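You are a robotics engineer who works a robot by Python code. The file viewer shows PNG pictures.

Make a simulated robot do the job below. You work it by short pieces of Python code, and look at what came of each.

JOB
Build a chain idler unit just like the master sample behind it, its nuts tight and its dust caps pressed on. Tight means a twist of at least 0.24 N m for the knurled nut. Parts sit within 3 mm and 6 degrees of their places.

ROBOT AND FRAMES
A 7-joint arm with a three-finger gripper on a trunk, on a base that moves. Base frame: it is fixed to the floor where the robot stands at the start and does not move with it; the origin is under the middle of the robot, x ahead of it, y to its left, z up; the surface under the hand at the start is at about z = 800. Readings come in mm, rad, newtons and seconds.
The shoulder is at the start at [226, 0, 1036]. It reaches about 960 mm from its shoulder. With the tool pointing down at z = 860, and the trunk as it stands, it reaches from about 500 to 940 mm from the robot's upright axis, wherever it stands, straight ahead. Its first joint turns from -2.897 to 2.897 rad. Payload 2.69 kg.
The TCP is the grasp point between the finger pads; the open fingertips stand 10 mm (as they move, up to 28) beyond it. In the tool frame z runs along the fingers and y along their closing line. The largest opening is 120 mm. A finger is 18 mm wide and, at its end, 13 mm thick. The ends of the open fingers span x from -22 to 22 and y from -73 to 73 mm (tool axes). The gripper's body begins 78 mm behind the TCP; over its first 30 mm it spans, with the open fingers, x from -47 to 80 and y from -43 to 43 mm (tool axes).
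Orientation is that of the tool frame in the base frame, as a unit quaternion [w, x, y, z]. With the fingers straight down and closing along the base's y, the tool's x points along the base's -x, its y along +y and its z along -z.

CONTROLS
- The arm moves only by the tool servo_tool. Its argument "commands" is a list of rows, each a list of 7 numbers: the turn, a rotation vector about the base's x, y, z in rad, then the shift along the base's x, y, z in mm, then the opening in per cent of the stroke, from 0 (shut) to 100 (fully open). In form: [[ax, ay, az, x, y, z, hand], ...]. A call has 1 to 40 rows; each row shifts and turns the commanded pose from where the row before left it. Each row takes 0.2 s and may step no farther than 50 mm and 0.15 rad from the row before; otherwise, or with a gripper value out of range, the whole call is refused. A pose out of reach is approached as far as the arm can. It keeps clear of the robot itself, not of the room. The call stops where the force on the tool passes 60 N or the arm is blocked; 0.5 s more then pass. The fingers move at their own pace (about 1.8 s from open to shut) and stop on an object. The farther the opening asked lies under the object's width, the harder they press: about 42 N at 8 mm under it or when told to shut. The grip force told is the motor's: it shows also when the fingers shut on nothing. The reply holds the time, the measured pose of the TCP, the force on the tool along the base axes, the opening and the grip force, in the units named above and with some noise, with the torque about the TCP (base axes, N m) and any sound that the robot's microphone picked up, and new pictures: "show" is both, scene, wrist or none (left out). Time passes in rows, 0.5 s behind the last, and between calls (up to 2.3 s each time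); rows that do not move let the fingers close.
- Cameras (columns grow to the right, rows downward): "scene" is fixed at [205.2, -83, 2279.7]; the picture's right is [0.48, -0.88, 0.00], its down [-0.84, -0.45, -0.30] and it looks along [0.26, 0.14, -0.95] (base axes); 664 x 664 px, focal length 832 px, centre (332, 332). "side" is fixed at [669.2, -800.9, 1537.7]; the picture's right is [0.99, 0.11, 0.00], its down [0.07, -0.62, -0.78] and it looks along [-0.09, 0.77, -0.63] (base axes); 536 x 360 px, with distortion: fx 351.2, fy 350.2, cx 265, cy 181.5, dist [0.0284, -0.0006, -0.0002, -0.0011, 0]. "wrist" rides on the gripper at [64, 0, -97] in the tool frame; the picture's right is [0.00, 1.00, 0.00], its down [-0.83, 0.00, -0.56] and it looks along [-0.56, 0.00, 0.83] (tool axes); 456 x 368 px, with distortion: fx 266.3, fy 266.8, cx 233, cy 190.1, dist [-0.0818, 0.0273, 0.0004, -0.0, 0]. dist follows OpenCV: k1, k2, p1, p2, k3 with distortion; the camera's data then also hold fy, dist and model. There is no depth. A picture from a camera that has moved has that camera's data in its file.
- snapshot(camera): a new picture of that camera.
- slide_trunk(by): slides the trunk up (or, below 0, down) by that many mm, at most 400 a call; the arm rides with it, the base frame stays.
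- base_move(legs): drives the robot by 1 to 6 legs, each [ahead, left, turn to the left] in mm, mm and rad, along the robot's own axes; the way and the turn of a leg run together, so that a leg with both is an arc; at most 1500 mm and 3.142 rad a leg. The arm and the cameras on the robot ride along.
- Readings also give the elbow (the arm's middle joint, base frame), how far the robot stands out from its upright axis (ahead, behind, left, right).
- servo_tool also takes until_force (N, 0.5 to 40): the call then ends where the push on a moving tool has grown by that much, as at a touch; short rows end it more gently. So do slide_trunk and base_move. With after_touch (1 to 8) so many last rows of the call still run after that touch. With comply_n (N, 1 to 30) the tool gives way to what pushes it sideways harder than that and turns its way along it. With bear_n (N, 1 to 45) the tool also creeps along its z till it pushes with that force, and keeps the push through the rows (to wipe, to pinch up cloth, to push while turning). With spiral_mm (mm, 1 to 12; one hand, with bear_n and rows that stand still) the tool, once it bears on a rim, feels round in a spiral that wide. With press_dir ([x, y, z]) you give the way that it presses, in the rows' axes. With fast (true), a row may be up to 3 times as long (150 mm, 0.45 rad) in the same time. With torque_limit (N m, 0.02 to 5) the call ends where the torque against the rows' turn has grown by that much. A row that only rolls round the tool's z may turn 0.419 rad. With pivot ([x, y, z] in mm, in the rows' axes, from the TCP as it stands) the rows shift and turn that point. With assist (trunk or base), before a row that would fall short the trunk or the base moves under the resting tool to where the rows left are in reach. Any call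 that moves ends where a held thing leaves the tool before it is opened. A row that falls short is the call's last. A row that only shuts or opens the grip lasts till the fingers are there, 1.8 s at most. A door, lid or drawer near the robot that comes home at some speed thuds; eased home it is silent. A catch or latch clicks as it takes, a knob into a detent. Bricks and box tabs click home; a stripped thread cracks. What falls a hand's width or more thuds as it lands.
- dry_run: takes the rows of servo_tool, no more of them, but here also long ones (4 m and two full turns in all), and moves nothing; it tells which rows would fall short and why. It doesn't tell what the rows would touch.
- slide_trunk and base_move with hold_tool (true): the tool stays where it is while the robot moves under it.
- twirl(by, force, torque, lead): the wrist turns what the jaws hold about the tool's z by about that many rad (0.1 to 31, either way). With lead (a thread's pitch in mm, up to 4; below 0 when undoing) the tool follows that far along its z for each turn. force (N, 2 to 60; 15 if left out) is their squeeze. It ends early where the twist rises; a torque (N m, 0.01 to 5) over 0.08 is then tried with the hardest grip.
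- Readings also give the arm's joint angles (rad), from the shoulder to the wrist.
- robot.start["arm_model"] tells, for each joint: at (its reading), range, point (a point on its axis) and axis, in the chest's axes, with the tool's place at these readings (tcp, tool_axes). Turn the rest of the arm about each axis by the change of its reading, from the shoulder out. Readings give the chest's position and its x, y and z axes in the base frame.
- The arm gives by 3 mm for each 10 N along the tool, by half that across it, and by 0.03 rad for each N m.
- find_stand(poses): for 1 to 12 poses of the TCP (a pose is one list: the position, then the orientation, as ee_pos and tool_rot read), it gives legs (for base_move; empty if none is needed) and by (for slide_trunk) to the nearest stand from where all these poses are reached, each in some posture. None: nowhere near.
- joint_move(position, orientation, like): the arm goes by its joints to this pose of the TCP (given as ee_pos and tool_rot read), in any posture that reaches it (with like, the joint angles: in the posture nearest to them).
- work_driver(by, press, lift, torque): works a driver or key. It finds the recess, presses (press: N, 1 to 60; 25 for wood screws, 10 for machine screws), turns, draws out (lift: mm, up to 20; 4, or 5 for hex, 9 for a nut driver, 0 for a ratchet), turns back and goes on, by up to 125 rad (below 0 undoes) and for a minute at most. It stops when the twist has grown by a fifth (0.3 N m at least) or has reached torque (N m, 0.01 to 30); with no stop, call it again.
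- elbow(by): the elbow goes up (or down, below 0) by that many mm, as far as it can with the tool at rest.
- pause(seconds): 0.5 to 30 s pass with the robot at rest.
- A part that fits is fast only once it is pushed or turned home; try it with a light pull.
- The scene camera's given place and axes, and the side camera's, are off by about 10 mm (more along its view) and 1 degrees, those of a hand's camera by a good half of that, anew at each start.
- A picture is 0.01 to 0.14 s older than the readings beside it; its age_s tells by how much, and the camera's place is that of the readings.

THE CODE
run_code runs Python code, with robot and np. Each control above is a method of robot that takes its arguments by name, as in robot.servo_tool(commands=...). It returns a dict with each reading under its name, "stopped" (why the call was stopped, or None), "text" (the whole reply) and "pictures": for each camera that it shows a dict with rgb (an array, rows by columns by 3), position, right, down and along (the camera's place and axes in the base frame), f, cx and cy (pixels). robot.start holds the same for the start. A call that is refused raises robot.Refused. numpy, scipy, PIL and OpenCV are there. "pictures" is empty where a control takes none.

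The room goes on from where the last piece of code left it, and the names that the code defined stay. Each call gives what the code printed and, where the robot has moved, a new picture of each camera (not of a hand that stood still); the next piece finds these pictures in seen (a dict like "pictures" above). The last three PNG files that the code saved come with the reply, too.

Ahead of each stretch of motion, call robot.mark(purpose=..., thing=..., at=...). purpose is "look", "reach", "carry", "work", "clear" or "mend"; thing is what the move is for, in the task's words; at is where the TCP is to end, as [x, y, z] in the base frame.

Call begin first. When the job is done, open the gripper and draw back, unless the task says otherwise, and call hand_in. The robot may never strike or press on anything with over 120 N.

Request:
begin()

```text
The code runs in /workdir/runs/start0.
time: 0.0
ee_pos: [517.8, -120.8, 1072.0]
tool_rot: [0.0, 0.001, 1.0, 0.0]
force: [-0.5, 0.3, 0.8]
ft_torque: [-0.04, 0.0, 0.03]
finger_gap: 120.0
finger_force: 0.0
joint angles: [1.494, 1.817, -0.89, 2.11, -0.963, 1.981, -2.307]
elbow: [279.4, -340.7, 1146.9]
trunk travel left (down, up): [-613.0, 0.0]
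robot x, y, heading: [-0.1, 1.6, 0.001]
stands out: [569.0, 306.0, 306.0, 413.0]
chest position: [125.7, -0.1, 1036.8]
chest axes: [[1.0, 0.0, 0.0], [0.0, 1.0, 0.0], [0.0, 0.0, 1.0]]
at 0 s; pictures: scene, wrist, side
```

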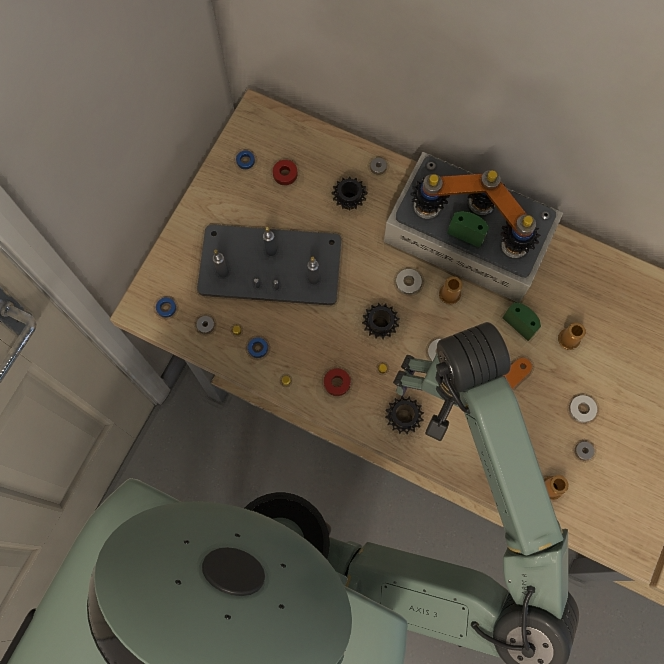

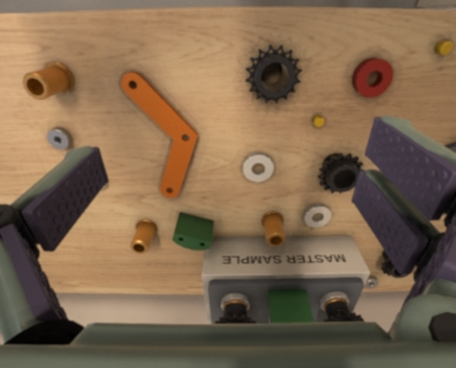

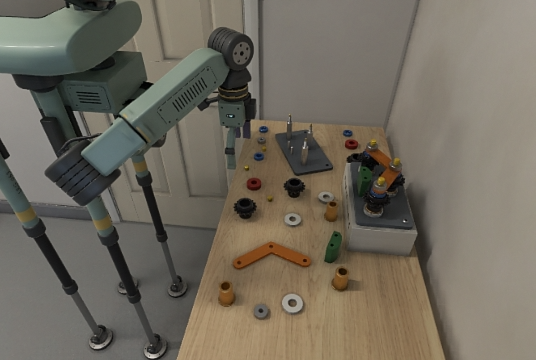

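```python
from PIL import Image
import cv2, os, json
print(robot.start.keys())
print(robot.start['text'])
for k,v in robot.start['pictures'].items():
    print(k, {a:b for a,b in v.items() if a!='rgb'}, v['rgb'].shape)
print(robot.start['arm_model'])
def crop(img,x0,y0,x1,y1,s,name=None,interp=cv2.INTER_CUBIC):
    c=cv2.resize(np.ascontiguousarray(img[y0:y1,x0:x1]),None,fx=s,fy=s,interpolation=interp)
    if name: Image.fromarray(c).save(name)
    return c
P0=robot.start['pictures']
crop(P0['scene']['rgb'],380,140,580,310,6,'a.png')
crop(P0['side']['rgb'],330,130,430,260,9,'b.png')
crop(P0['scene']['rgb'],140,130,420,420,4,'c.png')
print(os.getcwd(), os.listdir('.'))
```

```text
dict_keys(['stopped', 'text', 'time', 'ee_pos', 'tool_rot', 'force', 'ft_torque', 'finger_gap', 'finger_force', 'joint angles', 'elbow', 'trunk travel left (down, up)', 'robot x, y, heading', 'stands out', 'chest position', 'chest axes', 'pictures', 'arm_model'])
time: 0.0
ee_pos: [517.8, -120.8, 1072.0]
tool_rot: [0.0, 0.001, 1.0, 0.0]
force: [-0.5, 0.3, 0.8]
ft_torque: [-0.04, 0.0, 0.03]
finger_gap: 120.0
finger_force: 0.0
joint angles: [1.494, 1.817, -0.89, 2.11, -0.963, 1.981, -2.307]
elbow: [279.4, -340.7, 1146.9]
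trunk travel left (down, up): [-613.0, 0.0]
robot x, y, heading: [-0.1, 1.6, 0.001]
stands out: [569.0, 306.0, 306.0, 413.0]
chest position: [125.7, -0.1, 1036.8]
chest axes: [[1.0, 0.0, 0.0], [0.0, 1.0, 0.0], [0.0, 0.0, 1.0]]
scene {'position': array([ 205.2,  -83. , 2279.7]), 'right': array([ 0.476 , -0.8794,  0.    ]), 'down': array([-0.8399, -0.4546, -0.2966]), 'along': array([ 0.2608,  0.1412, -0.955 ]), 'f': 832.3, 'cx': 332.0, 'cy': 332.0, 'age_s': 0.075} (664, 664, 3)
wrist {'position': array([ 454.2, -121.4, 1167.5]), 'right': array([-5.e-03,  1.e+00,  1.e-04]), 'down': array([0.8311, 0.0041, 0.556 ]), 'along': array([ 0.556 ,  0.0029, -0.8311]), 'f': 266.3, 'cx': 233.0, 'cy': 190.1, 'fy': 266.8, 'dist': array([-0.0818,  0.0273,  0.0004, -0.    ,  0.    ]), 'model': 'radial', 'age_s': 0.046} (368, 456, 3)
side {'position': array([ 669.2, -800.9, 1537.7]), 'right': array([0.9938, 0.1108, 0.    ]), 'down': array([ 0.0694, -0.6231, -0.7791]), 'along': array([-0.0863,  0.7743, -0.627 ]), 'f': 351.2, 'cx': 265.0, 'cy': 181.5, 'fy': 350.2, 'dist': array([ 0.0284, -0.0006, -0.0002, -0.0011,  0.    ]), 'model': 'radial', 'age_s': 0.049} (360, 536, 3)
{'at': [1.49365, 1.81741, -0.88977, 2.11063, -0.96377, 1.98043, -2.30698], 'range': [[-2.86234, 2.86234], [-1.15192, 2.16421], [-2.56563, 2.56563], [0.03491, 2.56563], [-2.86234, 2.86234], [-2.00713, 2.00713], [-3.00197, 3.00197]], 'point': [[100.0, 0.0, 100.0], [100.0, 0.0, 0.0], [108.1, -104.4, 26.4], [153.8, -340.5, 109.5], [240.9, -287.6, 173.8], [391.6, -121.2, 271.3], [391.6, -121.2, 201.3]], 'axis': [[0.0, 0.0, -1.0], [-0.997, -0.0771, 0.0], [0.0747, -0.9668, 0.2442], [-0.6424, 0.1406, 0.7534], [0.6159, 0.6798, 0.3982], [-0.7411, 0.6714, 0.0], [0.0, 0.0, -1.0]], 'slides': [False, False, False, False, False, False, False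], 'tcp': [391.6, -121.2, 35.9], 'tool_axes': [[-1.0, -0.0001, 0.0], [-0.0001, 1.0, 0.0], [0.0, 0.0, -1.0]]}
/workdir/runs/start0 ['now.json', '.link', '.new', 'a.png', '.mark', 'c.png', '.shown', 'printed.txt', 'pics', 'b.png']
at 0 s; pictures: a.png, b.png, c.png
```

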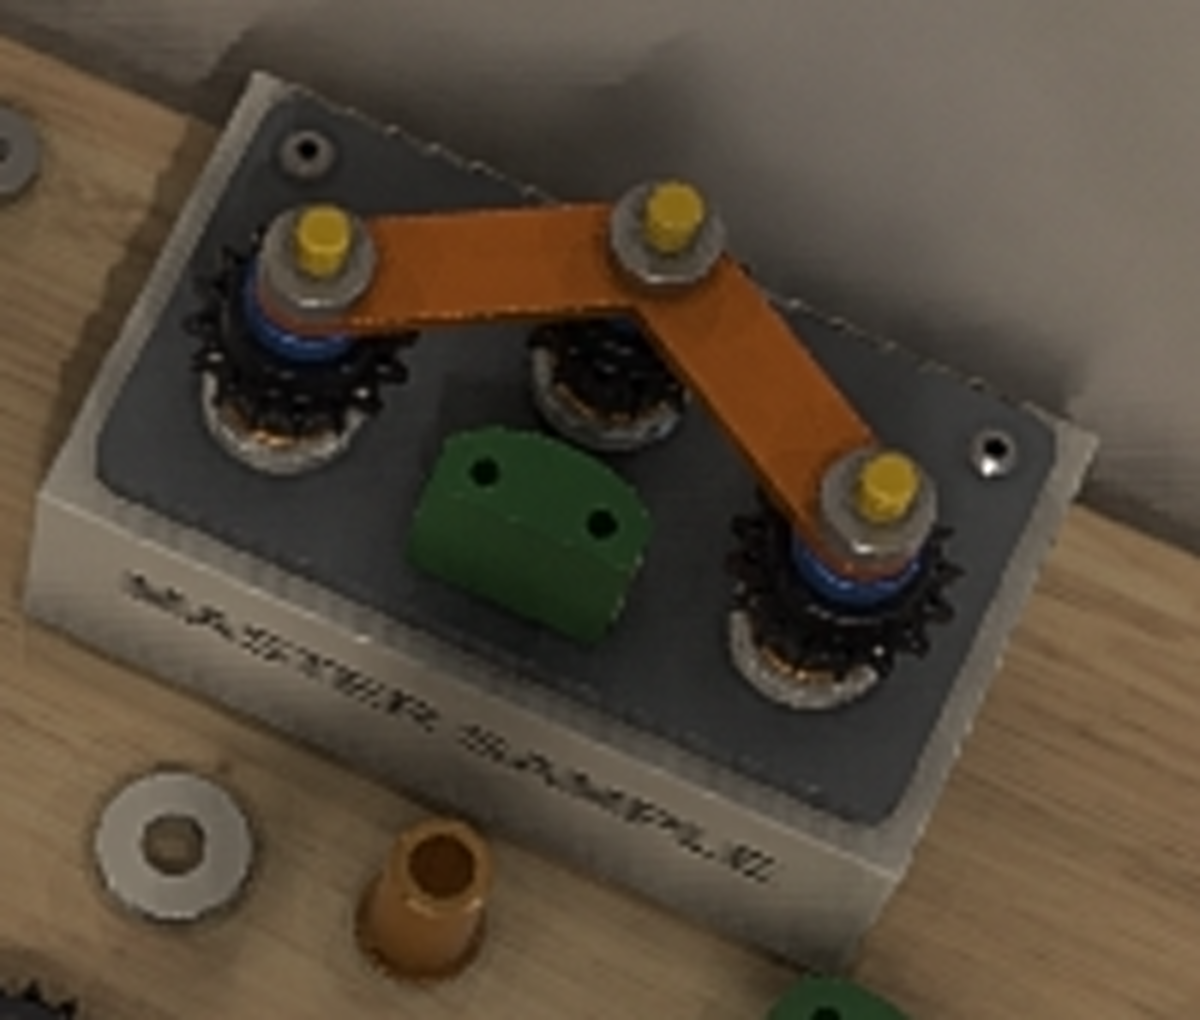

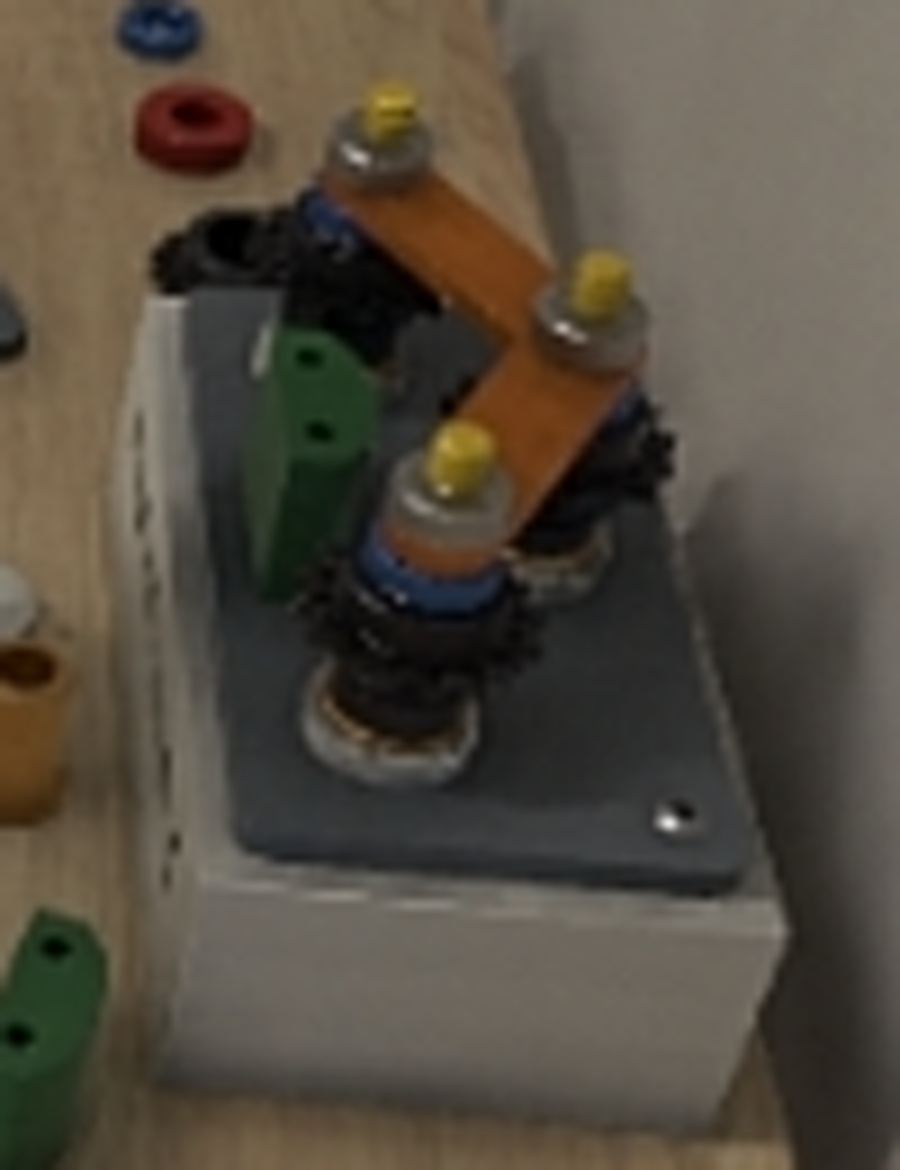

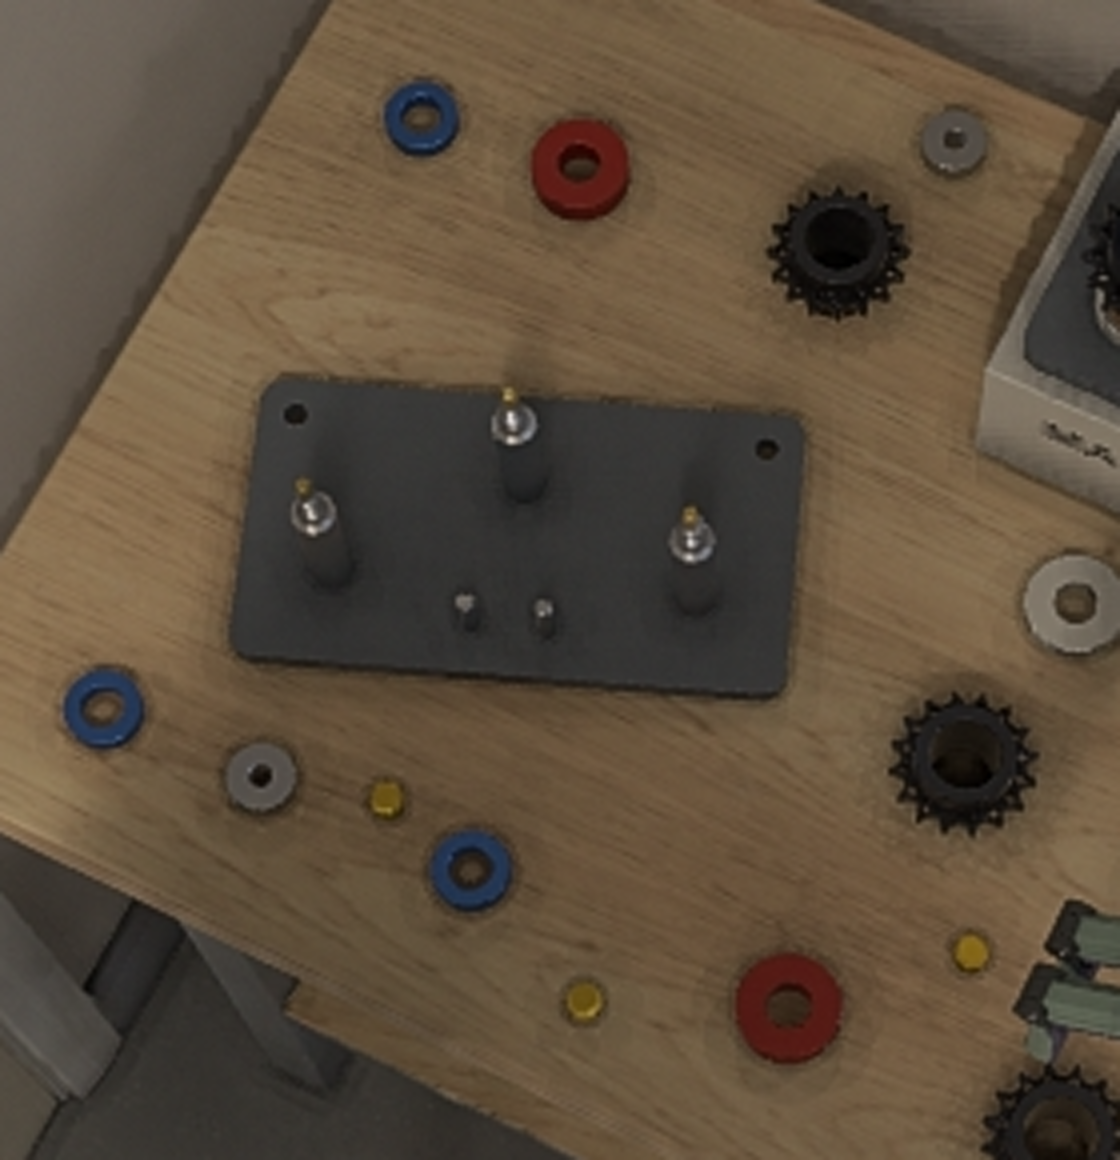

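```python
def avg(cam,n=8):
    ims=[];
    for i in range(n):
        r=robot.snapshot(camera=cam)
        p=r['pictures'][cam]
        ims.append(p['rgb'].astype(np.float32))
    p=dict(p); p['rgb']=np.clip(np.mean(ims,0)+0.5,0,255).astype(np.uint8); p['f32']=np.mean(ims,0)
    p['std']=np.std(ims,0).mean()
    return p
A0={c:avg(c,8) for c in ['scene','side','wrist']}
for c in A0: print(c,A0[c]['std'],A0[c]['position'])
def gam(img,g=0.6):
    return (255*(img/255.)**g).astype(np.uint8)
crop(gam(A0['wrist']['rgb'],0.8),0,0,456,368,3,'a.png')
crop(gam(A0['side']['rgb'],0.7),210,105,430,330,5,'b.png')
crop(gam(A0['scene']['rgb'],0.7),350,250,620,520,4,'c.png')
```

```text
scene 0.6904941 [ 205.2  -83.  2279.7]
side 0.69067055 [ 669.2 -800.9 1537.7]
wrist 6.5713744 [ 454.2 -121.4 1167.5]
at 0 s; pictures: a.png, b.png, c.png
```

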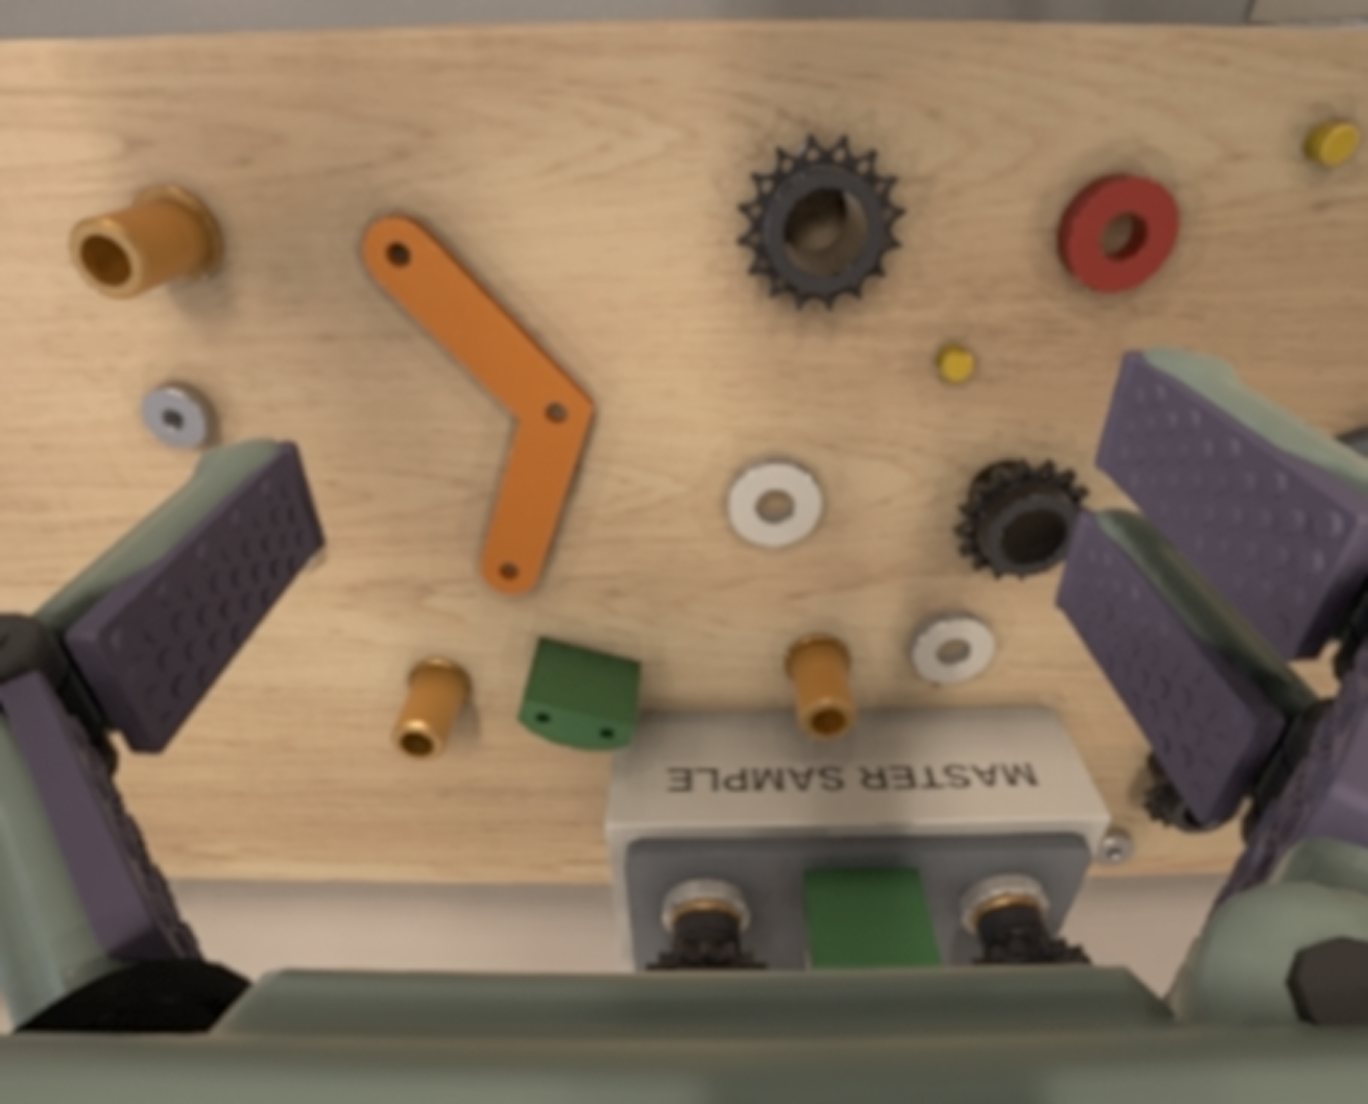

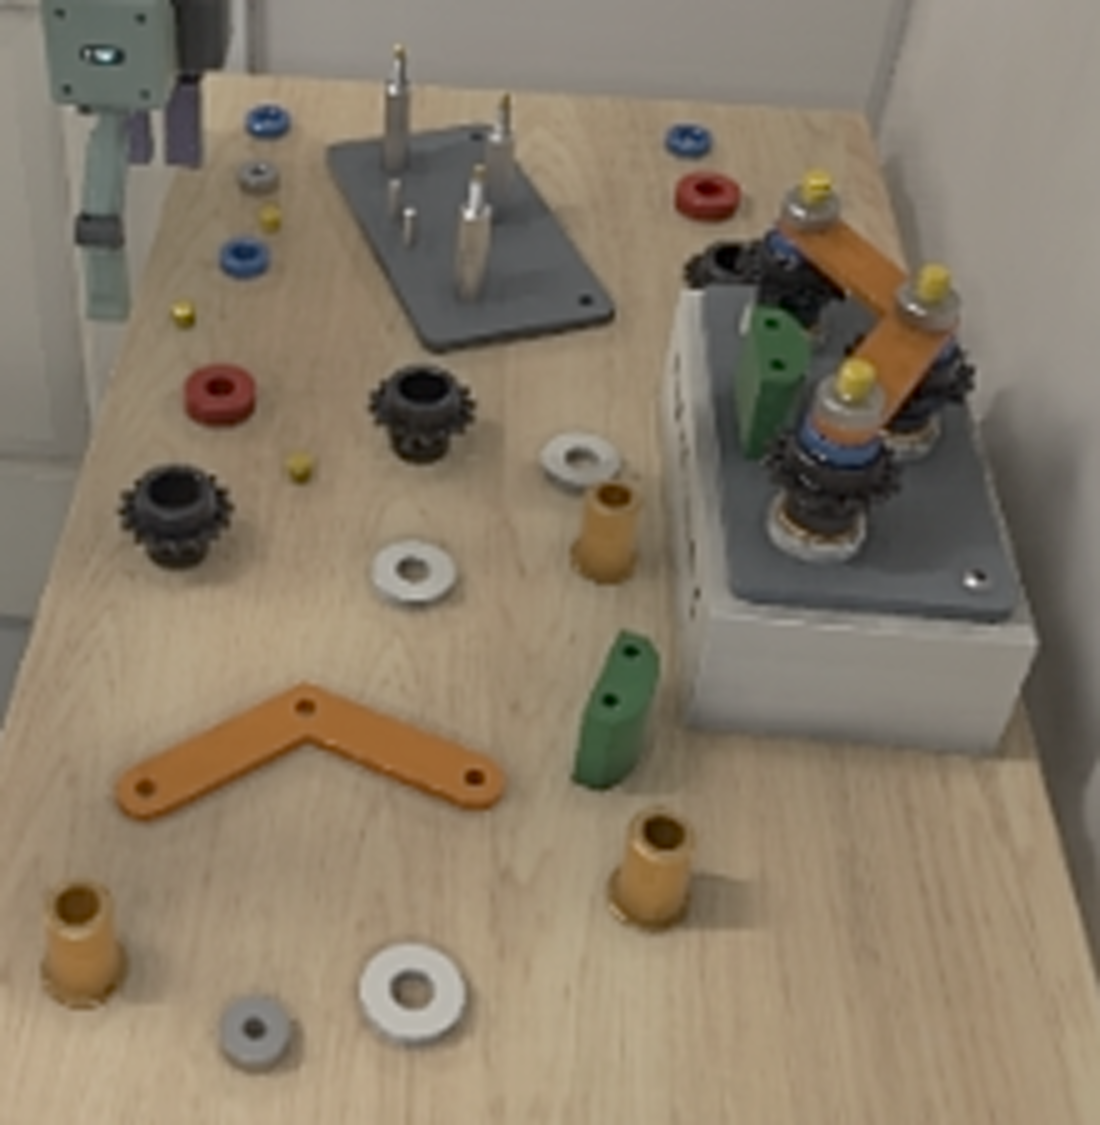

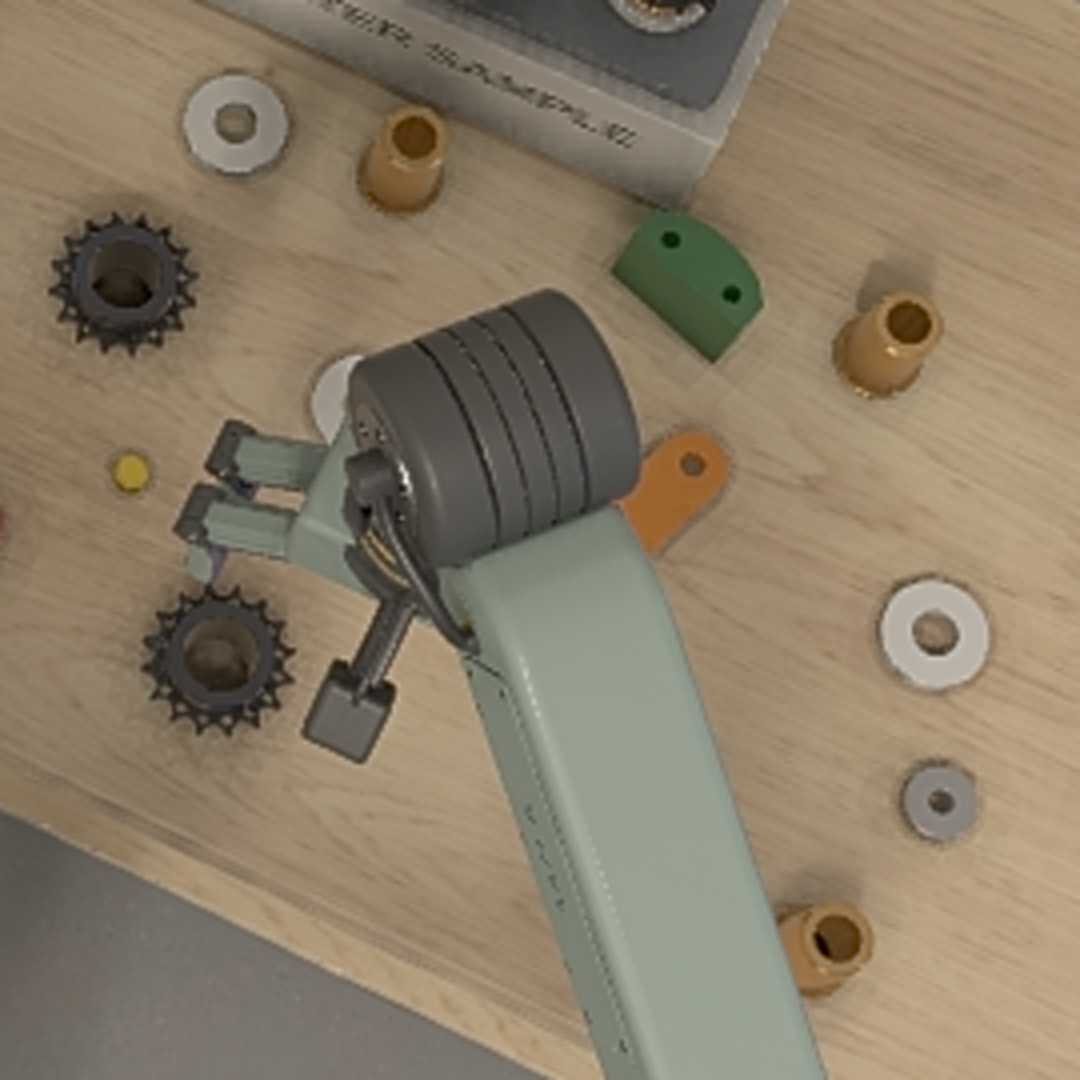

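```python
from scipy.spatial.transform import Rotation as Rot
from scipy.optimize import least_squares
def camR(p): 
    M=np.array([p['right'],p['down'],p['along']],float)
    u,s,vt=np.linalg.svd(M); return u@vt
def mkcam(p):
    return dict(R=camR(p),t=np.array(p['position'],float),fx=p['f'],fy=p.get('fy',p['f']),cx=p['cx'],cy=p['cy'],dist=np.array(p.get('dist',np.zeros(5)),float))
def proj(c,X):
    X=np.asarray(X,float); q=(X-c['t'])@c['R'].T
    x=q[...,0]/q[...,2]; y=q[...,1]/q[...,2]
    k1,k2,p1,p2,k3=c['dist']; r2=x*x+y*y
    f=1+k1*r2+k2*r2*r2+k3*r2**3
    xd=x*f+2*p1*x*y+p2*(r2+2*x*x); yd=y*f+p1*(r2+2*y*y)+2*p2*x*y
    return np.stack([c['fx']*xd+c['cx'],c['fy']*yd+c['cy']],-1)
def ray(c,uv):
    uv=np.asarray(uv,float)
    xd=(uv[...,0]-c['cx'])/c['fx']; yd=(uv[...,1]-c['cy'])/c['fy']
    x=xd.copy();y=yd.copy(); k1,k2,p1,p2,k3=c['dist']
    for i in range(20):
        r2=x*x+y*y; f=1+k1*r2+k2*r2*r2+k3*r2**3
        x=(xd-2*p1*x*y-p2*(r2+2*x*x))/f; y=(yd-p1*(r2+2*y*y)-2*p2*x*y)/f
    d=np.stack([x,y,np.ones_like(x)],-1)@c['R']
    return d/np.linalg.norm(d,axis=-1,keepdims=True)
def onz(c,uv,z):
    d=ray(c,uv); s=(z-c['t'][2])/d[...,2]
    return c['t']+d*np.asarray(s)[...,None]
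def tri(obs):
    A=np.zeros((3,3));b=np.zeros(3)
    for c,uv in obs:
        d=ray(c,uv); M=np.eye(3)-np.outer(d,d); A+=M; b+=M@c['t']
    return np.linalg.solve(A,b)
C0={k:mkcam(A0[k]) for k in A0}
crop(gam(A0['scene']['rgb'],0.5),400,160,550,270,8,'a.png',cv2.INTER_LANCZOS4)
crop(gam(A0['side']['rgb'],0.5),350,132,415,228,12,'b.png',cv2.INTER_LANCZOS4)
crop(gam(A0['side']['rgb'],0.5),228,110,345,228,10,'c.png',cv2.INTER_LANCZOS4)
```

```text
at 0 s; pictures: a.png, b.png, c.png
```

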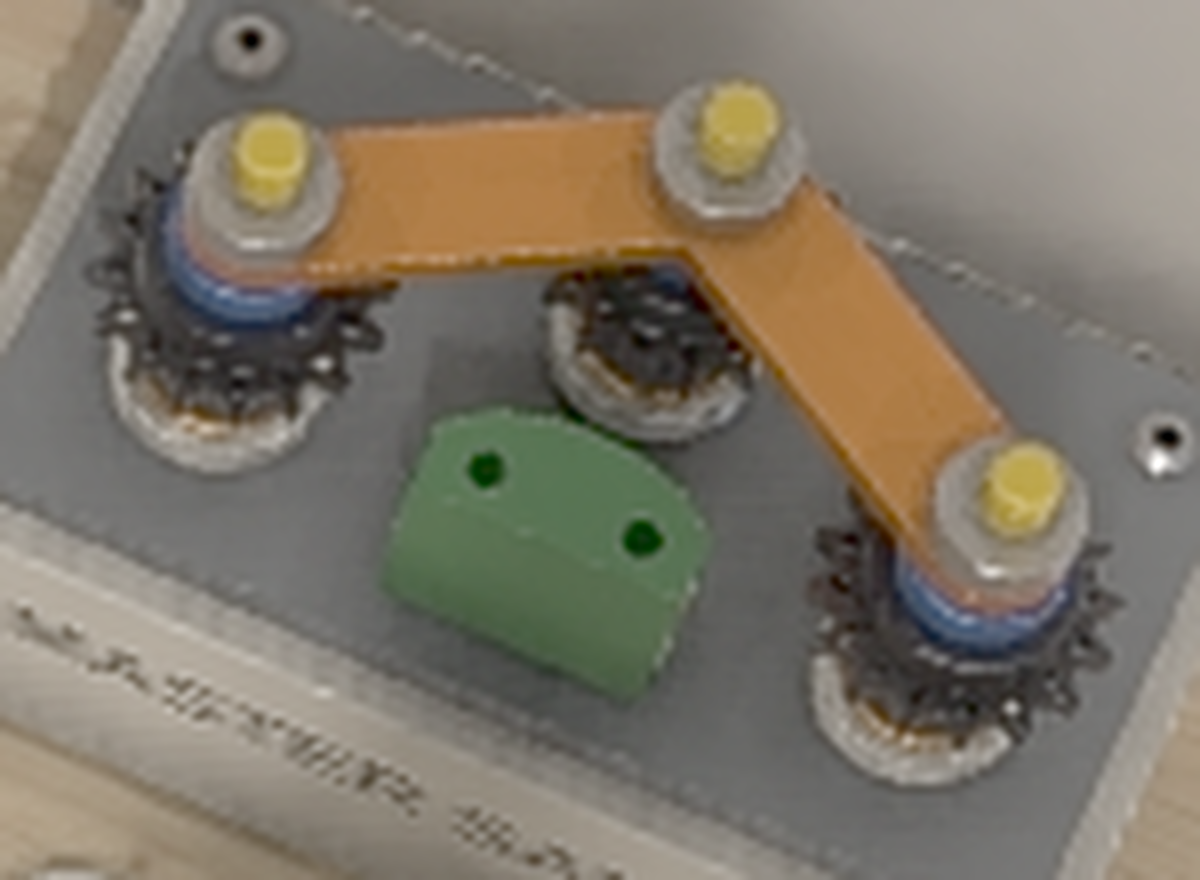

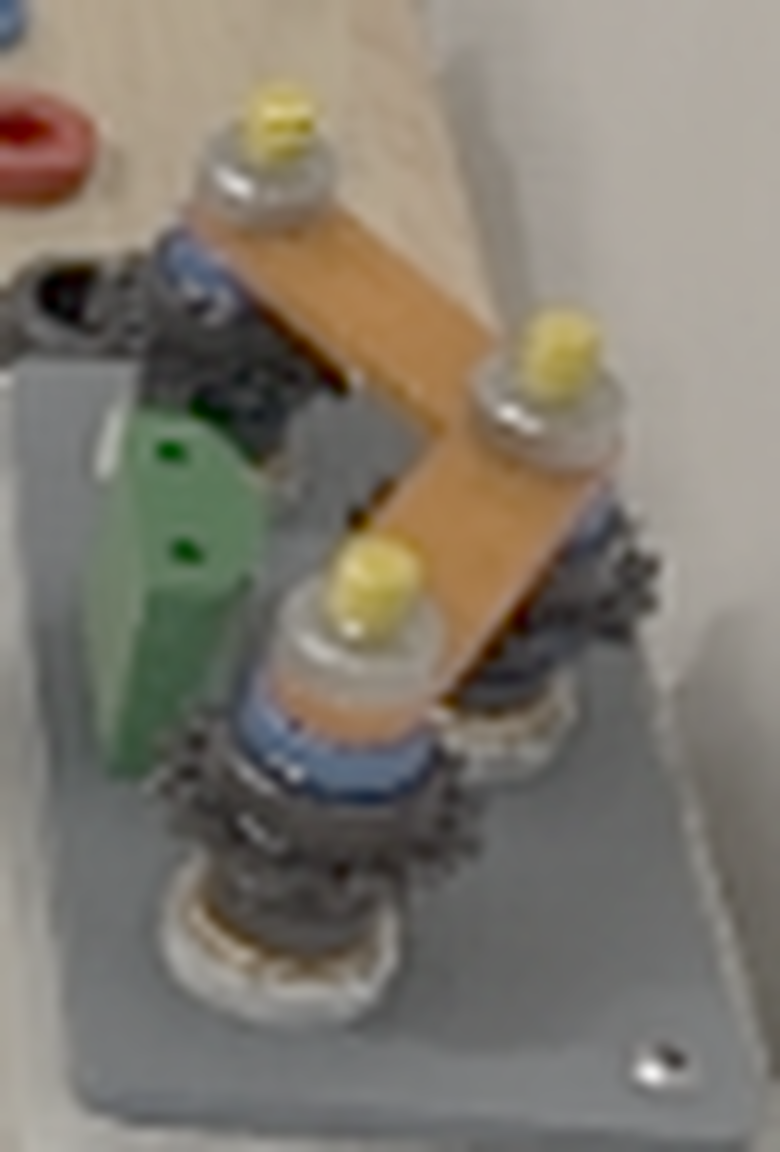

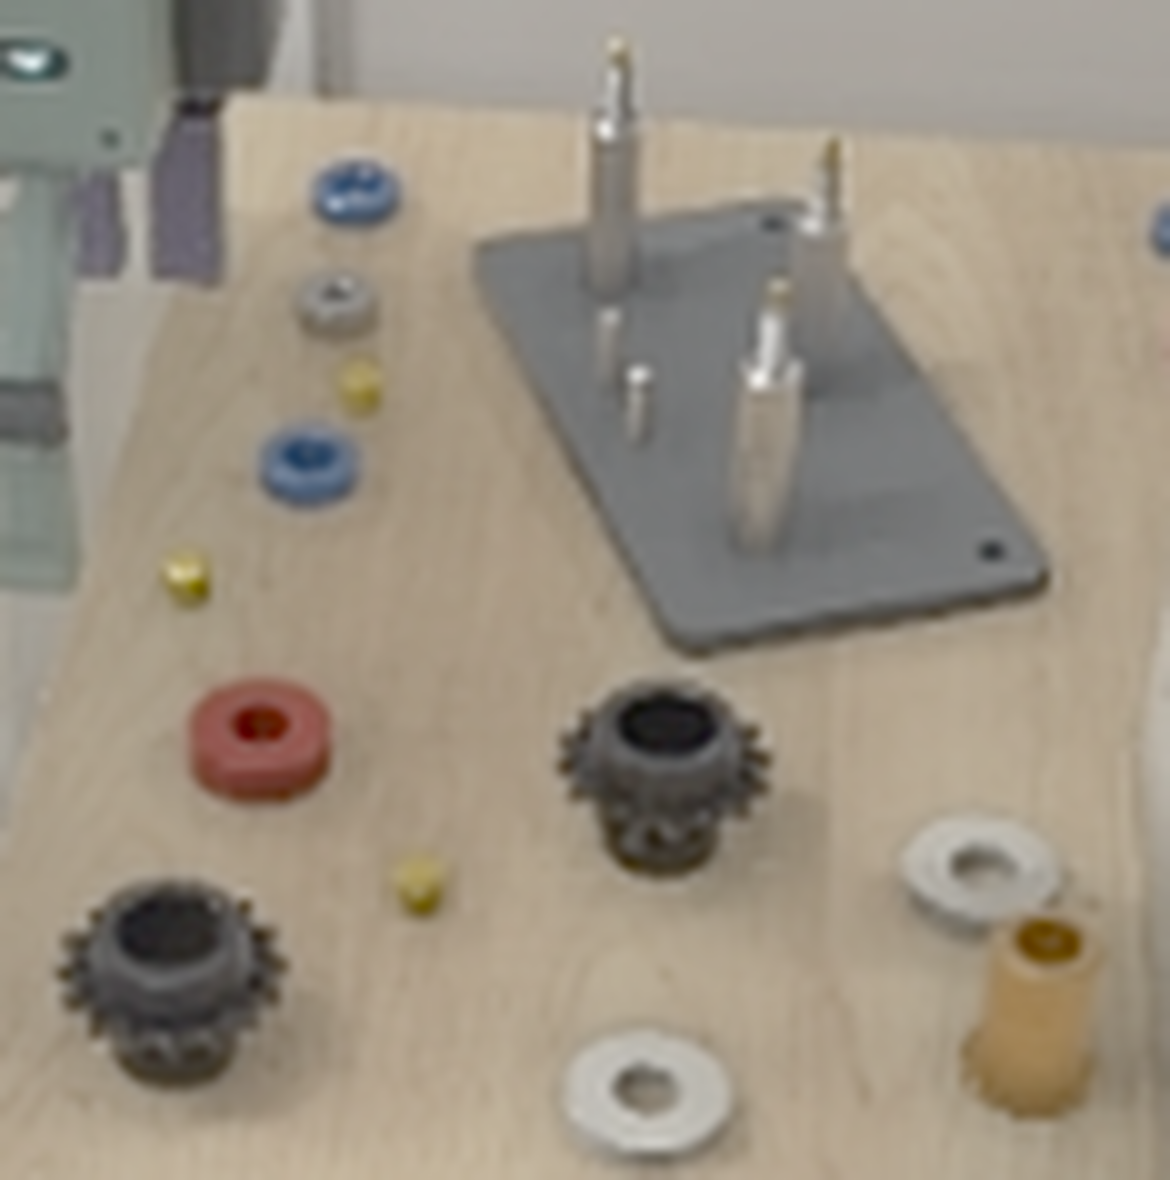

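```python
def cv(d,x0,y0,s): return {k:np.array([x0+v[0]/s,y0+v[1]/s]) for k,v in d.items()}
sc=cv(dict(blue1=(421,115),red1=(580,163),sprC=(839,238),nutA=(954,138),ph1=(295,414),ph2=(767,449),tipL=(303,487),tipM=(509,396),tipR=(690,515),pin1=(465,603),pin2=(543,608),blue2=(104,706),nutB=(260,775),cap1=(386,797),blue3=(471,868),cap2=(584,999),red2=(789,1004),cap3=(970,951),sprB=(964,756),wash1=(1075,602)),140,130,4)
sc.update(cv(dict(bush1=(414,135),g1=(671,239),g2=(732,293),bush2=(908,323),br3=(692,464),wash3=(935,632),nutC=(941,801),bush3=(838,938),sprA=(219,655)),350,250,4))
sc.update(cv(dict(mcL=(272,148),mcM=(740,116),mcR=(1024,477),mg1=(485,469),mg2=(643,538)),400,160,8))
sd=cv(dict(blue2=(268,118),nutB=(258,172),cap1=(270,214),blue3=(245,254),cap2=(183,309),red2=(220,387),cap3=(300,463),sprA=(175,486),sprB=(423,385),wash1=(580,457),wash2=(414,569),bush1=(614,495),g1=(630,651),g2=(610,700),bush2=(663,831),bush3=(77,905),nutC=(255,1027),wash3=(412,990),br1=(145,789),br2=(305,707),br3=(474,777),blue1=(688,137),red1=(708,189),sprC=(733,260),tipL=(400,48),tipM=(506,97),tipR=(479,170),pin1=(395,182),pin2=(410,211),ph1=(477,136),ph2=(586,300),mcL=(817,182),mcM=(934,276),mcR=(856,373),mg1=(771,323),mg2=(777,364)),210,105,5)
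wr=cv(dict(bush3=(105,260),nutC=(173,418),br1=(398,254),br2=(556,411),br3=(508,570),bush2=(416,740),g2=(543,717),g1=(607,733),sprA=(826,229),wash2=(775,505),cap3=(957,364),red2=(1124,235),cap2=(1336,143),sprB=(1033,535),wash1=(953,650),bush1=(828,719),nutA=(1116,846)),0,0,3)
OB={'scene':sc,'side':sd,'wrist':wr}
names=sorted(set(sc)|set(sd)|set(wr))
def adj(c,p):
    c=dict(c); c['R']=Rot.from_rotvec(p[:3]).as_matrix()@c['R']; c['t']=c['t']+p[3:6]; return c
X0=np.array([tri([(C0[k],OB[k][n]) for k in OB if n in OB[k]]) for n in names])
groups=[['blue1','blue2','blue3'],['red1','red2'],['sprA','sprB','sprC'],['nutA','nutB','nutC'],['cap1','cap2','cap3'],['wash1','wash2','wash3'],['bush1','bush2','bush3'],['br1','br2','br3'],['g1','g2'],['tipL','tipM','tipR'],['pin1','pin2'],['ph1','ph2'],['mcL','mcM','mcR'],['mg1','mg2']]
def res(p):
    X=p[18:].reshape(-1,3); r=[]
    for i,k in enumerate(OB):
        c=adj(C0[k],p[6*i:6*i+6])
        for n,uv in OB[k].items(): r+=list((proj(c,X[names.index(n)])-uv)/0.3)
        s=0.55 if k=='wrist' else 1
        r+=list(p[6*i:6*i+3]/(0.01*s))+list(p[6*i+3:6*i+6]/(7*s))
    for g in groups:
        z=np.array([X[names.index(n),2] for n in g]); r+=list((z-z.mean())/0.2)
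    return np.array(r)
s=least_squares(res,np.r_[np.zeros(18),X0.ravel()],loss='soft_l1',x_scale=np.r_[np.tile([.01,.01,.01,5,5,5],3),np.ones(X0.size)])
print(s.x[:18].reshape(3,6).round(4), np.sqrt(np.mean(s.fun**2)))
PT={n:s.x[18:].reshape(-1,3)[i] for i,n in enumerate(names)}
C1={k:adj(C0[k],s.x[6*i:6*i+6]) for i,k in enumerate(OB)}
np.set_printoptions(suppress=True,precision=2,linewidth=160)
for n in names: print(n,PT[n].round(1),[ (proj(C1[k],PT[n])-OB[k][n]).round(1).tolist() for k in OB if n in OB[k]])
D=lambda a,b:np.linalg.norm(PT[a]-PT[b]).round(1)
print(D('tipL','tipM'),D('tipM','tipR'),D('tipL','tipR'),'|',D('br1','br2'),D('br2','br3'),D('br1','br3'),'|',D('mcL','mcM'),D('mcM','mcR'),D('mcL','mcR'),'|',D('g1','g2'),D('pin1','pin2'),D('mg1','mg2'))
```

```text
[[ 9.8000e-03 -4.8000e-03 -2.6000e-02  1.6677e+00 -3.2000e+00 -6.9081e+00]
 [ 1.3900e-02  1.7800e-02  1.4300e-02  2.9501e+00 -6.5522e+00  8.3171e+00]
 [ 5.0000e-04 -7.0000e-04 -2.4000e-03 -1.3971e+00  2.9217e+00 -1.3270e-01]] 0.556013219476939
blue1 [837.9 430.7 802.8] [[-0.0, 0.0], [0.1, 0.0]]
blue2 [502.2 415.5 802.8] [[-0.0, 0.0], [0.1, 0.0]]
blue3 [510.7 225.8 802.8] [[0.0, -0.0], [-0.1, -0.1]]
br1 [ 529.7 -251.7  800. ] [[0.2, -0.3], [-0.1, -0.1]]
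br2 [ 605.  -187.4  800.1] [[-0.0, -0.0], [-0.0, 0.0]]
br3 [ 698.4 -222.6  800.1] [[0.2, -0.0], [0.0, 0.1], [0.2, -0.2]]
bush1 [767.9 -44.7 845.5] [[0.0, 0.2], [0.1, 0.0], [0.1, 0.1]]
bush2 [ 786.5 -278.7  845.6] [[0.0, 0.1], [-0.4, 0.3], [0.2, 0.4]]
bush3 [ 519.9 -354.8  845.6] [[-0.1, 0.1], [0.2, 0.1], [-0.0, 0.0]]
cap1 [522.5 276.6 804.2] [[-0.0, 0.0], [0.0, 0.0]]
cap2 [479.2 150.4 804.2] [[0.0, 0.0], [0.2, 0.2], [0.1, -0.0]]
cap3 [578.6   4.5 804.2] [[0.0, -0.1], [0.0, -0.1], [-0.0, -0.1]]
g1 [ 774.  -168.1  849.4] [[-0.0, -0.2], [0.1, -0.0], [-0.1, -0.3]]
g2 [ 762.8 -202.6  849.3] [[0.0, -0.1], [-0.1, -0.1], [-0.1, 0.0]]
mcL [ 862.7   58.4 1003.4] [[0.0, 0.1], [0.1, -0.1]]
mcM [ 913.8  -26.3 1003.5] [[-0.1, 0.1], [0.2, 0.1]]
mcR [ 864.5 -112.4 1003.4] [[-0.0, 0.2], [0.2, -0.2]]
mg1 [840.6  -9.  952.3] [[0.0, -0.0], [-0.1, -0.1]]
mg2 [841.1 -45.9 952.3] [[-0.0, 0.0], [0.0, 0.1]]
nutA [943.3 192.6 803.9] [[-1.0, 0.1], [-0.4, 0.7]]
nutB [505.5 333.8 803.9] [[0.0, 0.1], [0.1, -0.1]]
nutC [ 605.2 -380.3  803.9] [[-0.0, -0.0], [-0.1, 0.1], [0.0, 0.0]]
ph1 [670.5 407.4 804.8] [[0.0, -0.0], [-0.1, -0.0]]
ph2 [756.2 198.3 804.8] [[-0.0, -0.1], [-0.1, 0.1]]
pin1 [613.8 281.4 836.3] [[-0.0, -0.1], [-0.2, 0.3]]
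pin2 [627.7 248.1 836.3] [[0.0, -0.0], [-0.0, -0.2]]
red1 [847.5 346.8 809. ] [[0.0, -0.1], [-0.1, 0.0]]
red2 [517.8  66.5 809. ] [[-0.2, 0.1], [-0.0, -0.2], [-0.2, 0.1]]
sprA [512.2 -68.5 842.2] [[0.0, -0.1], [-0.4, 0.2], [0.0, 0.0]]
sprB [649.6  44.2 842.2] [[0.1, -0.3], [-0.4, 0.1], [0.1, -0.1]]
sprC [853.1 209.2 842.2] [[-0.0, 0.1], [0.3, -0.2]]
tipL [608.8 352.4 908.6] [[-0.0, -0.0], [-0.1, 0.1]]
tipM [688.3 291.9 908.6] [[0.0, -0.1], [-0.2, 0.0]]
tipR [674.1 194.1 908.6] [[0.0, -0.0], [-0.1, 0.0]]
wash1 [753.3  34.5 802.4] [[0.0, -0.1], [0.1, 0.1], [0.1, -0.2]]
wash2 [656.2 -77.4 802.3] [[-0.0, -0.0], [-0.0, 0.0]]
wash3 [ 675.2 -350.1  802.3] [[0.1, 0.0], [0.0, -0.3]]
99.9 98.8 171.2 | 99.0 99.8 171.2 | 99.0 99.2 170.8 | 36.3 36.1 36.9
at 0 s; pictures: none, as the robot has not moved
```

```python
def Rtool(yaw): return Rot.from_euler('z',yaw).as_matrix()@np.diag([-1.,1,-1])
def quat(R):
    q=Rot.from_matrix(R).as_quat(); return [q[3],q[0],q[1],q[2]]
def q2R(q): return Rot.from_quat([q[1],q[2],q[3],q[0]]).as_matrix()
def pose(p,yaw=0): return [float(x) for x in p]+[float(x) for x in quat(Rtool(yaw))]
ps=[pose([*PT[n][:2],825]) for n in ['nutA','blue1','cap2','sprA','bush2','bush3','nutC','blue2','cap3']]+[pose([*PT['nutA'][:2],960]),pose([*PT['blue1'][:2],960]),pose([*PT['cap2'][:2],900])]
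r=robot.find_stand(poses=ps); print(r['text'])
for n in ['nutA','blue1','cap2','sprA']:
    d=np.r_[PT[n][:2],825]-robot.start['ee_pos']
    r=robot.dry_run(commands=[[0,0,0,*d,50]]); print(n,r['text'])
# table edges
for uv in [(248,89),(112,321),(420,160),(562,227),(664,268),(500,526),(300,416)]:
    print(uv,onz(C1['scene'],uv,796).round(0))
for uv in [(423,152),(563,213),(529,287),(386,223)]: print('box',onz(C1['scene'],uv,885).round(0))
```

```text
legs: None
by: None
nutA would fall short: row 1 (row 1: the arm is stretched; short by 24.0 mm and 0.0 rad; no clear posture reaches the last pose from here; it does with the base 100.0 mm ahead and 0.0 to the left; it does with the tool turned by [0.367, -0.367, 0.0] rad about the base axes; with assist the robot looks for a place from which the rows are in reach)
blue1 would fall short: row 1 (row 1: the arm is stretched; short by 31.0 mm and 0.0 rad; no clear posture reaches the last pose from here; it does with the base 100.0 mm ahead and 0.0 to the left; it does with the tool turned by [0.367, -0.367, 0.0] rad about the base axes; with assist the robot looks for a place from which the rows are in reach)
cap2 every row is in reach
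sprA every row is in reach
(248, 89) [982. 504. 796.]
(112, 321) [434. 493. 796.]
(420, 160) [994. 124. 796.]
(562, 227) [ 988. -181.  796.]
(664, 268) [ 997. -385.  796.]
(500, 526) [ 419. -300.  796.]
(300, 416) [433.  98. 796.]
box [964. 113. 885.]
box [ 967. -166.  885.]
box [ 807. -167.  885.]
box [804. 112. 885.]
at 0 s; pictures: scene, wrist, side
```

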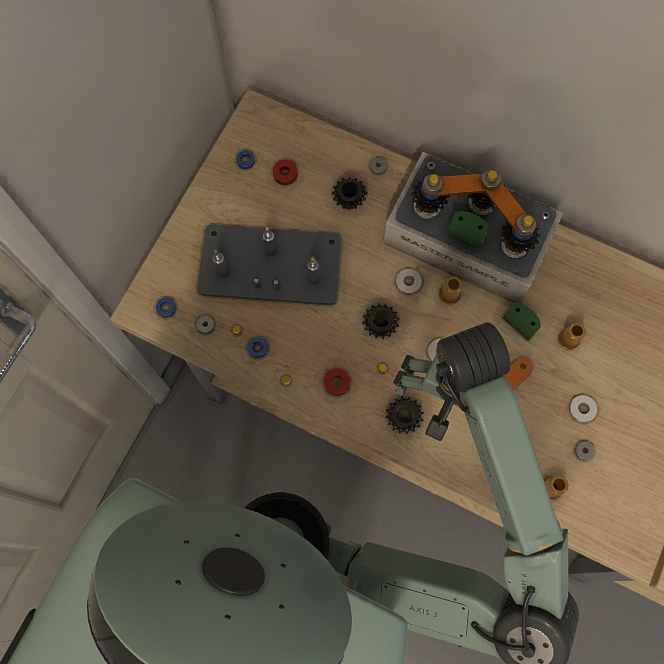

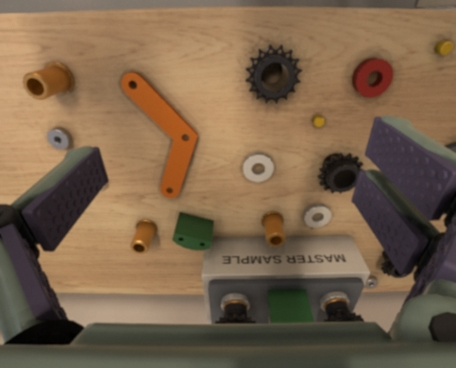

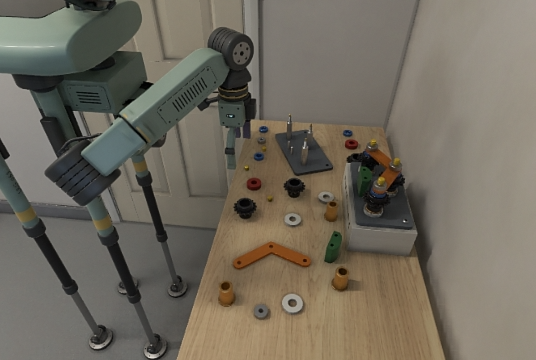

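```python
e0=np.array(robot.start['ee_pos'])
def dry(p,yaw=0):
    d=np.array(p)-e0
    t=robot.dry_run(commands=[[0,0,yaw,*d,50]])['text']
    return 'ok' if 'every row' in t else t[:110]
for x in [470,450,440,430,420]:
    print(x,dry([x,0,825]),'|',dry([x,100,825]),'|',dry([x,-100,825]))
for b in [(40,40),(50,30),(40,80),(60,0),(60,60)]:
    print(b)
    for n,z in [('nutA',825),('nutA',950),('blue1',825),('blue1',950),('cap2',825),('cap2',900),('sprA',860),('cap3',825),('bush2',850)]:
        t=dry([PT[n][0]-b[0],PT[n][1]-b[1],z])
        if t!='ok': print('  ',n,z,t)
```

```text
470 would fall short: row 1 (row 1: joint 4 at its end (1 is at the shoulder); short by 68.0 mm and 0.0 rad; the l | would fall short: row 1 (row 1: joint 4 at its end (1 is at the shoulder); short by 60.0 mm and 0.0 rad; the l | would fall short: row 1 (row 1: joint 4 at its end (1 is at the shoulder); short by 11.0 mm and 0.0 rad; the l
450 would fall short: row 1 (row 1: joint 4 at its end (1 is at the shoulder); short by 96.0 mm and 0.0 rad; the l | would fall short: row 1 (row 1: joint 4 at its end (1 is at the shoulder); short by 115.0 mm and 0.0 rad; the  | would fall short: row 1 (row 1: joint 4 at its end (1 is at the shoulder); short by 53.0 mm and 0.0 rad; the l
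440 would fall short: row 1 (row 1: joint 4 at its end (1 is at the shoulder); short by 106.0 mm and 0.0 rad; the  | would fall short: row 1 (row 1: joint 4 at its end (1 is at the shoulder); short by 130.0 mm and 0.0 rad; the  | would fall short: row 1 (row 1: joint 4 at its end (1 is at the shoulder); short by 66.0 mm and 0.0 rad; the l
430 would fall short: row 1 (row 1: joint 4 at its end (1 is at the shoulder); short by 116.0 mm and 0.0 rad; the  | would fall short: row 1 (row 1: joint 4 at its end (1 is at the shoulder); short by 143.0 mm and 0.0 rad; the  | would fall short: row 1 (row 1: joint 4 at its end (1 is at the shoulder); short by 78.0 mm and 0.0 rad; the l
420 would fall short: row 1 (row 1: joint 4 at its end (1 is at the shoulder); short by 123.0 mm and 0.0 rad; the  | would fall short: row 1 (row 1: joint 4 at its end (1 is at the shoulder); short by 153.0 mm and 0.0 rad; the  | would fall short: row 1 (row 1: joint 4 at its end (1 is at the shoulder); short by 90.0 mm and 0.0 rad; the l
(40, 40)
   cap2 825 would fall short: row 1 (row 1: joint 4 at its end (1 is at the shoulder); short by 133.0 mm and 0.0 rad; the 
   cap2 900 would fall short: row 1 (row 1: joint 4 at its end (1 is at the shoulder); short by 51.0 mm and 0.0 rad; the l
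(50, 30)
   cap2 825 would fall short: row 1 (row 1: joint 4 at its end (1 is at the shoulder); short by 146.0 mm and 0.0 rad; the 
   cap2 900 would fall short: row 1 (row 1: joint 4 at its end (1 is at the shoulder); short by 67.0 mm and 0.0 rad; the l
   sprA 860 would fall short: row 1 (row 1: joint 4 at its end (1 is at the shoulder); short by 16.0 mm and 0.0 rad; the l
(40, 80)
   cap2 825 would fall short: row 1 (row 1: joint 4 at its end (1 is at the shoulder); short by 126.0 mm and 0.0 rad; the 
   cap2 900 would fall short: row 1 (row 1: joint 4 at its end (1 is at the shoulder); short by 62.0 mm and 0.0 rad; the l
   bush2 850 would fall short: row 1 (row 1: joint 7 at its end (1 is at the shoulder); short by 58.0 mm and 0.0 rad; anoth
(60, 0)
   cap2 825 would fall short: row 1 (row 1: joint 4 at its end (1 is at the shoulder); short by 163.0 mm and 0.0 rad; the 
   cap2 900 would fall short: row 1 (row 1: joint 4 at its end (1 is at the shoulder); short by 72.0 mm and 0.0 rad; the l
   sprA 860 would fall short: row 1 (row 1: joint 4 at its end (1 is at the shoulder); short by 47.0 mm and 0.0 rad; the l
(60, 60)
   cap2 825 would fall short: row 1 (row 1: joint 4 at its end (1 is at the shoulder); short by 152.0 mm and 0.0 rad; the 
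   cap2 900 would fall short: row 1 (row 1: joint 4 at its end (1 is at the shoulder); short by 90.0 mm and 0.0 rad; the l
   sprA 860 would fall short: row 1 (row 1: joint 4 at its end (1 is at the shoulder); short by 8.0 mm and 0.0 rad; the la
   bush2 850 would fall short: row 1 (row 1: joint 7 at its end (1 is at the shoulder); short by 21.0 mm and 0.0 rad; anoth
at 0 s; pictures: scene, wrist, side
```

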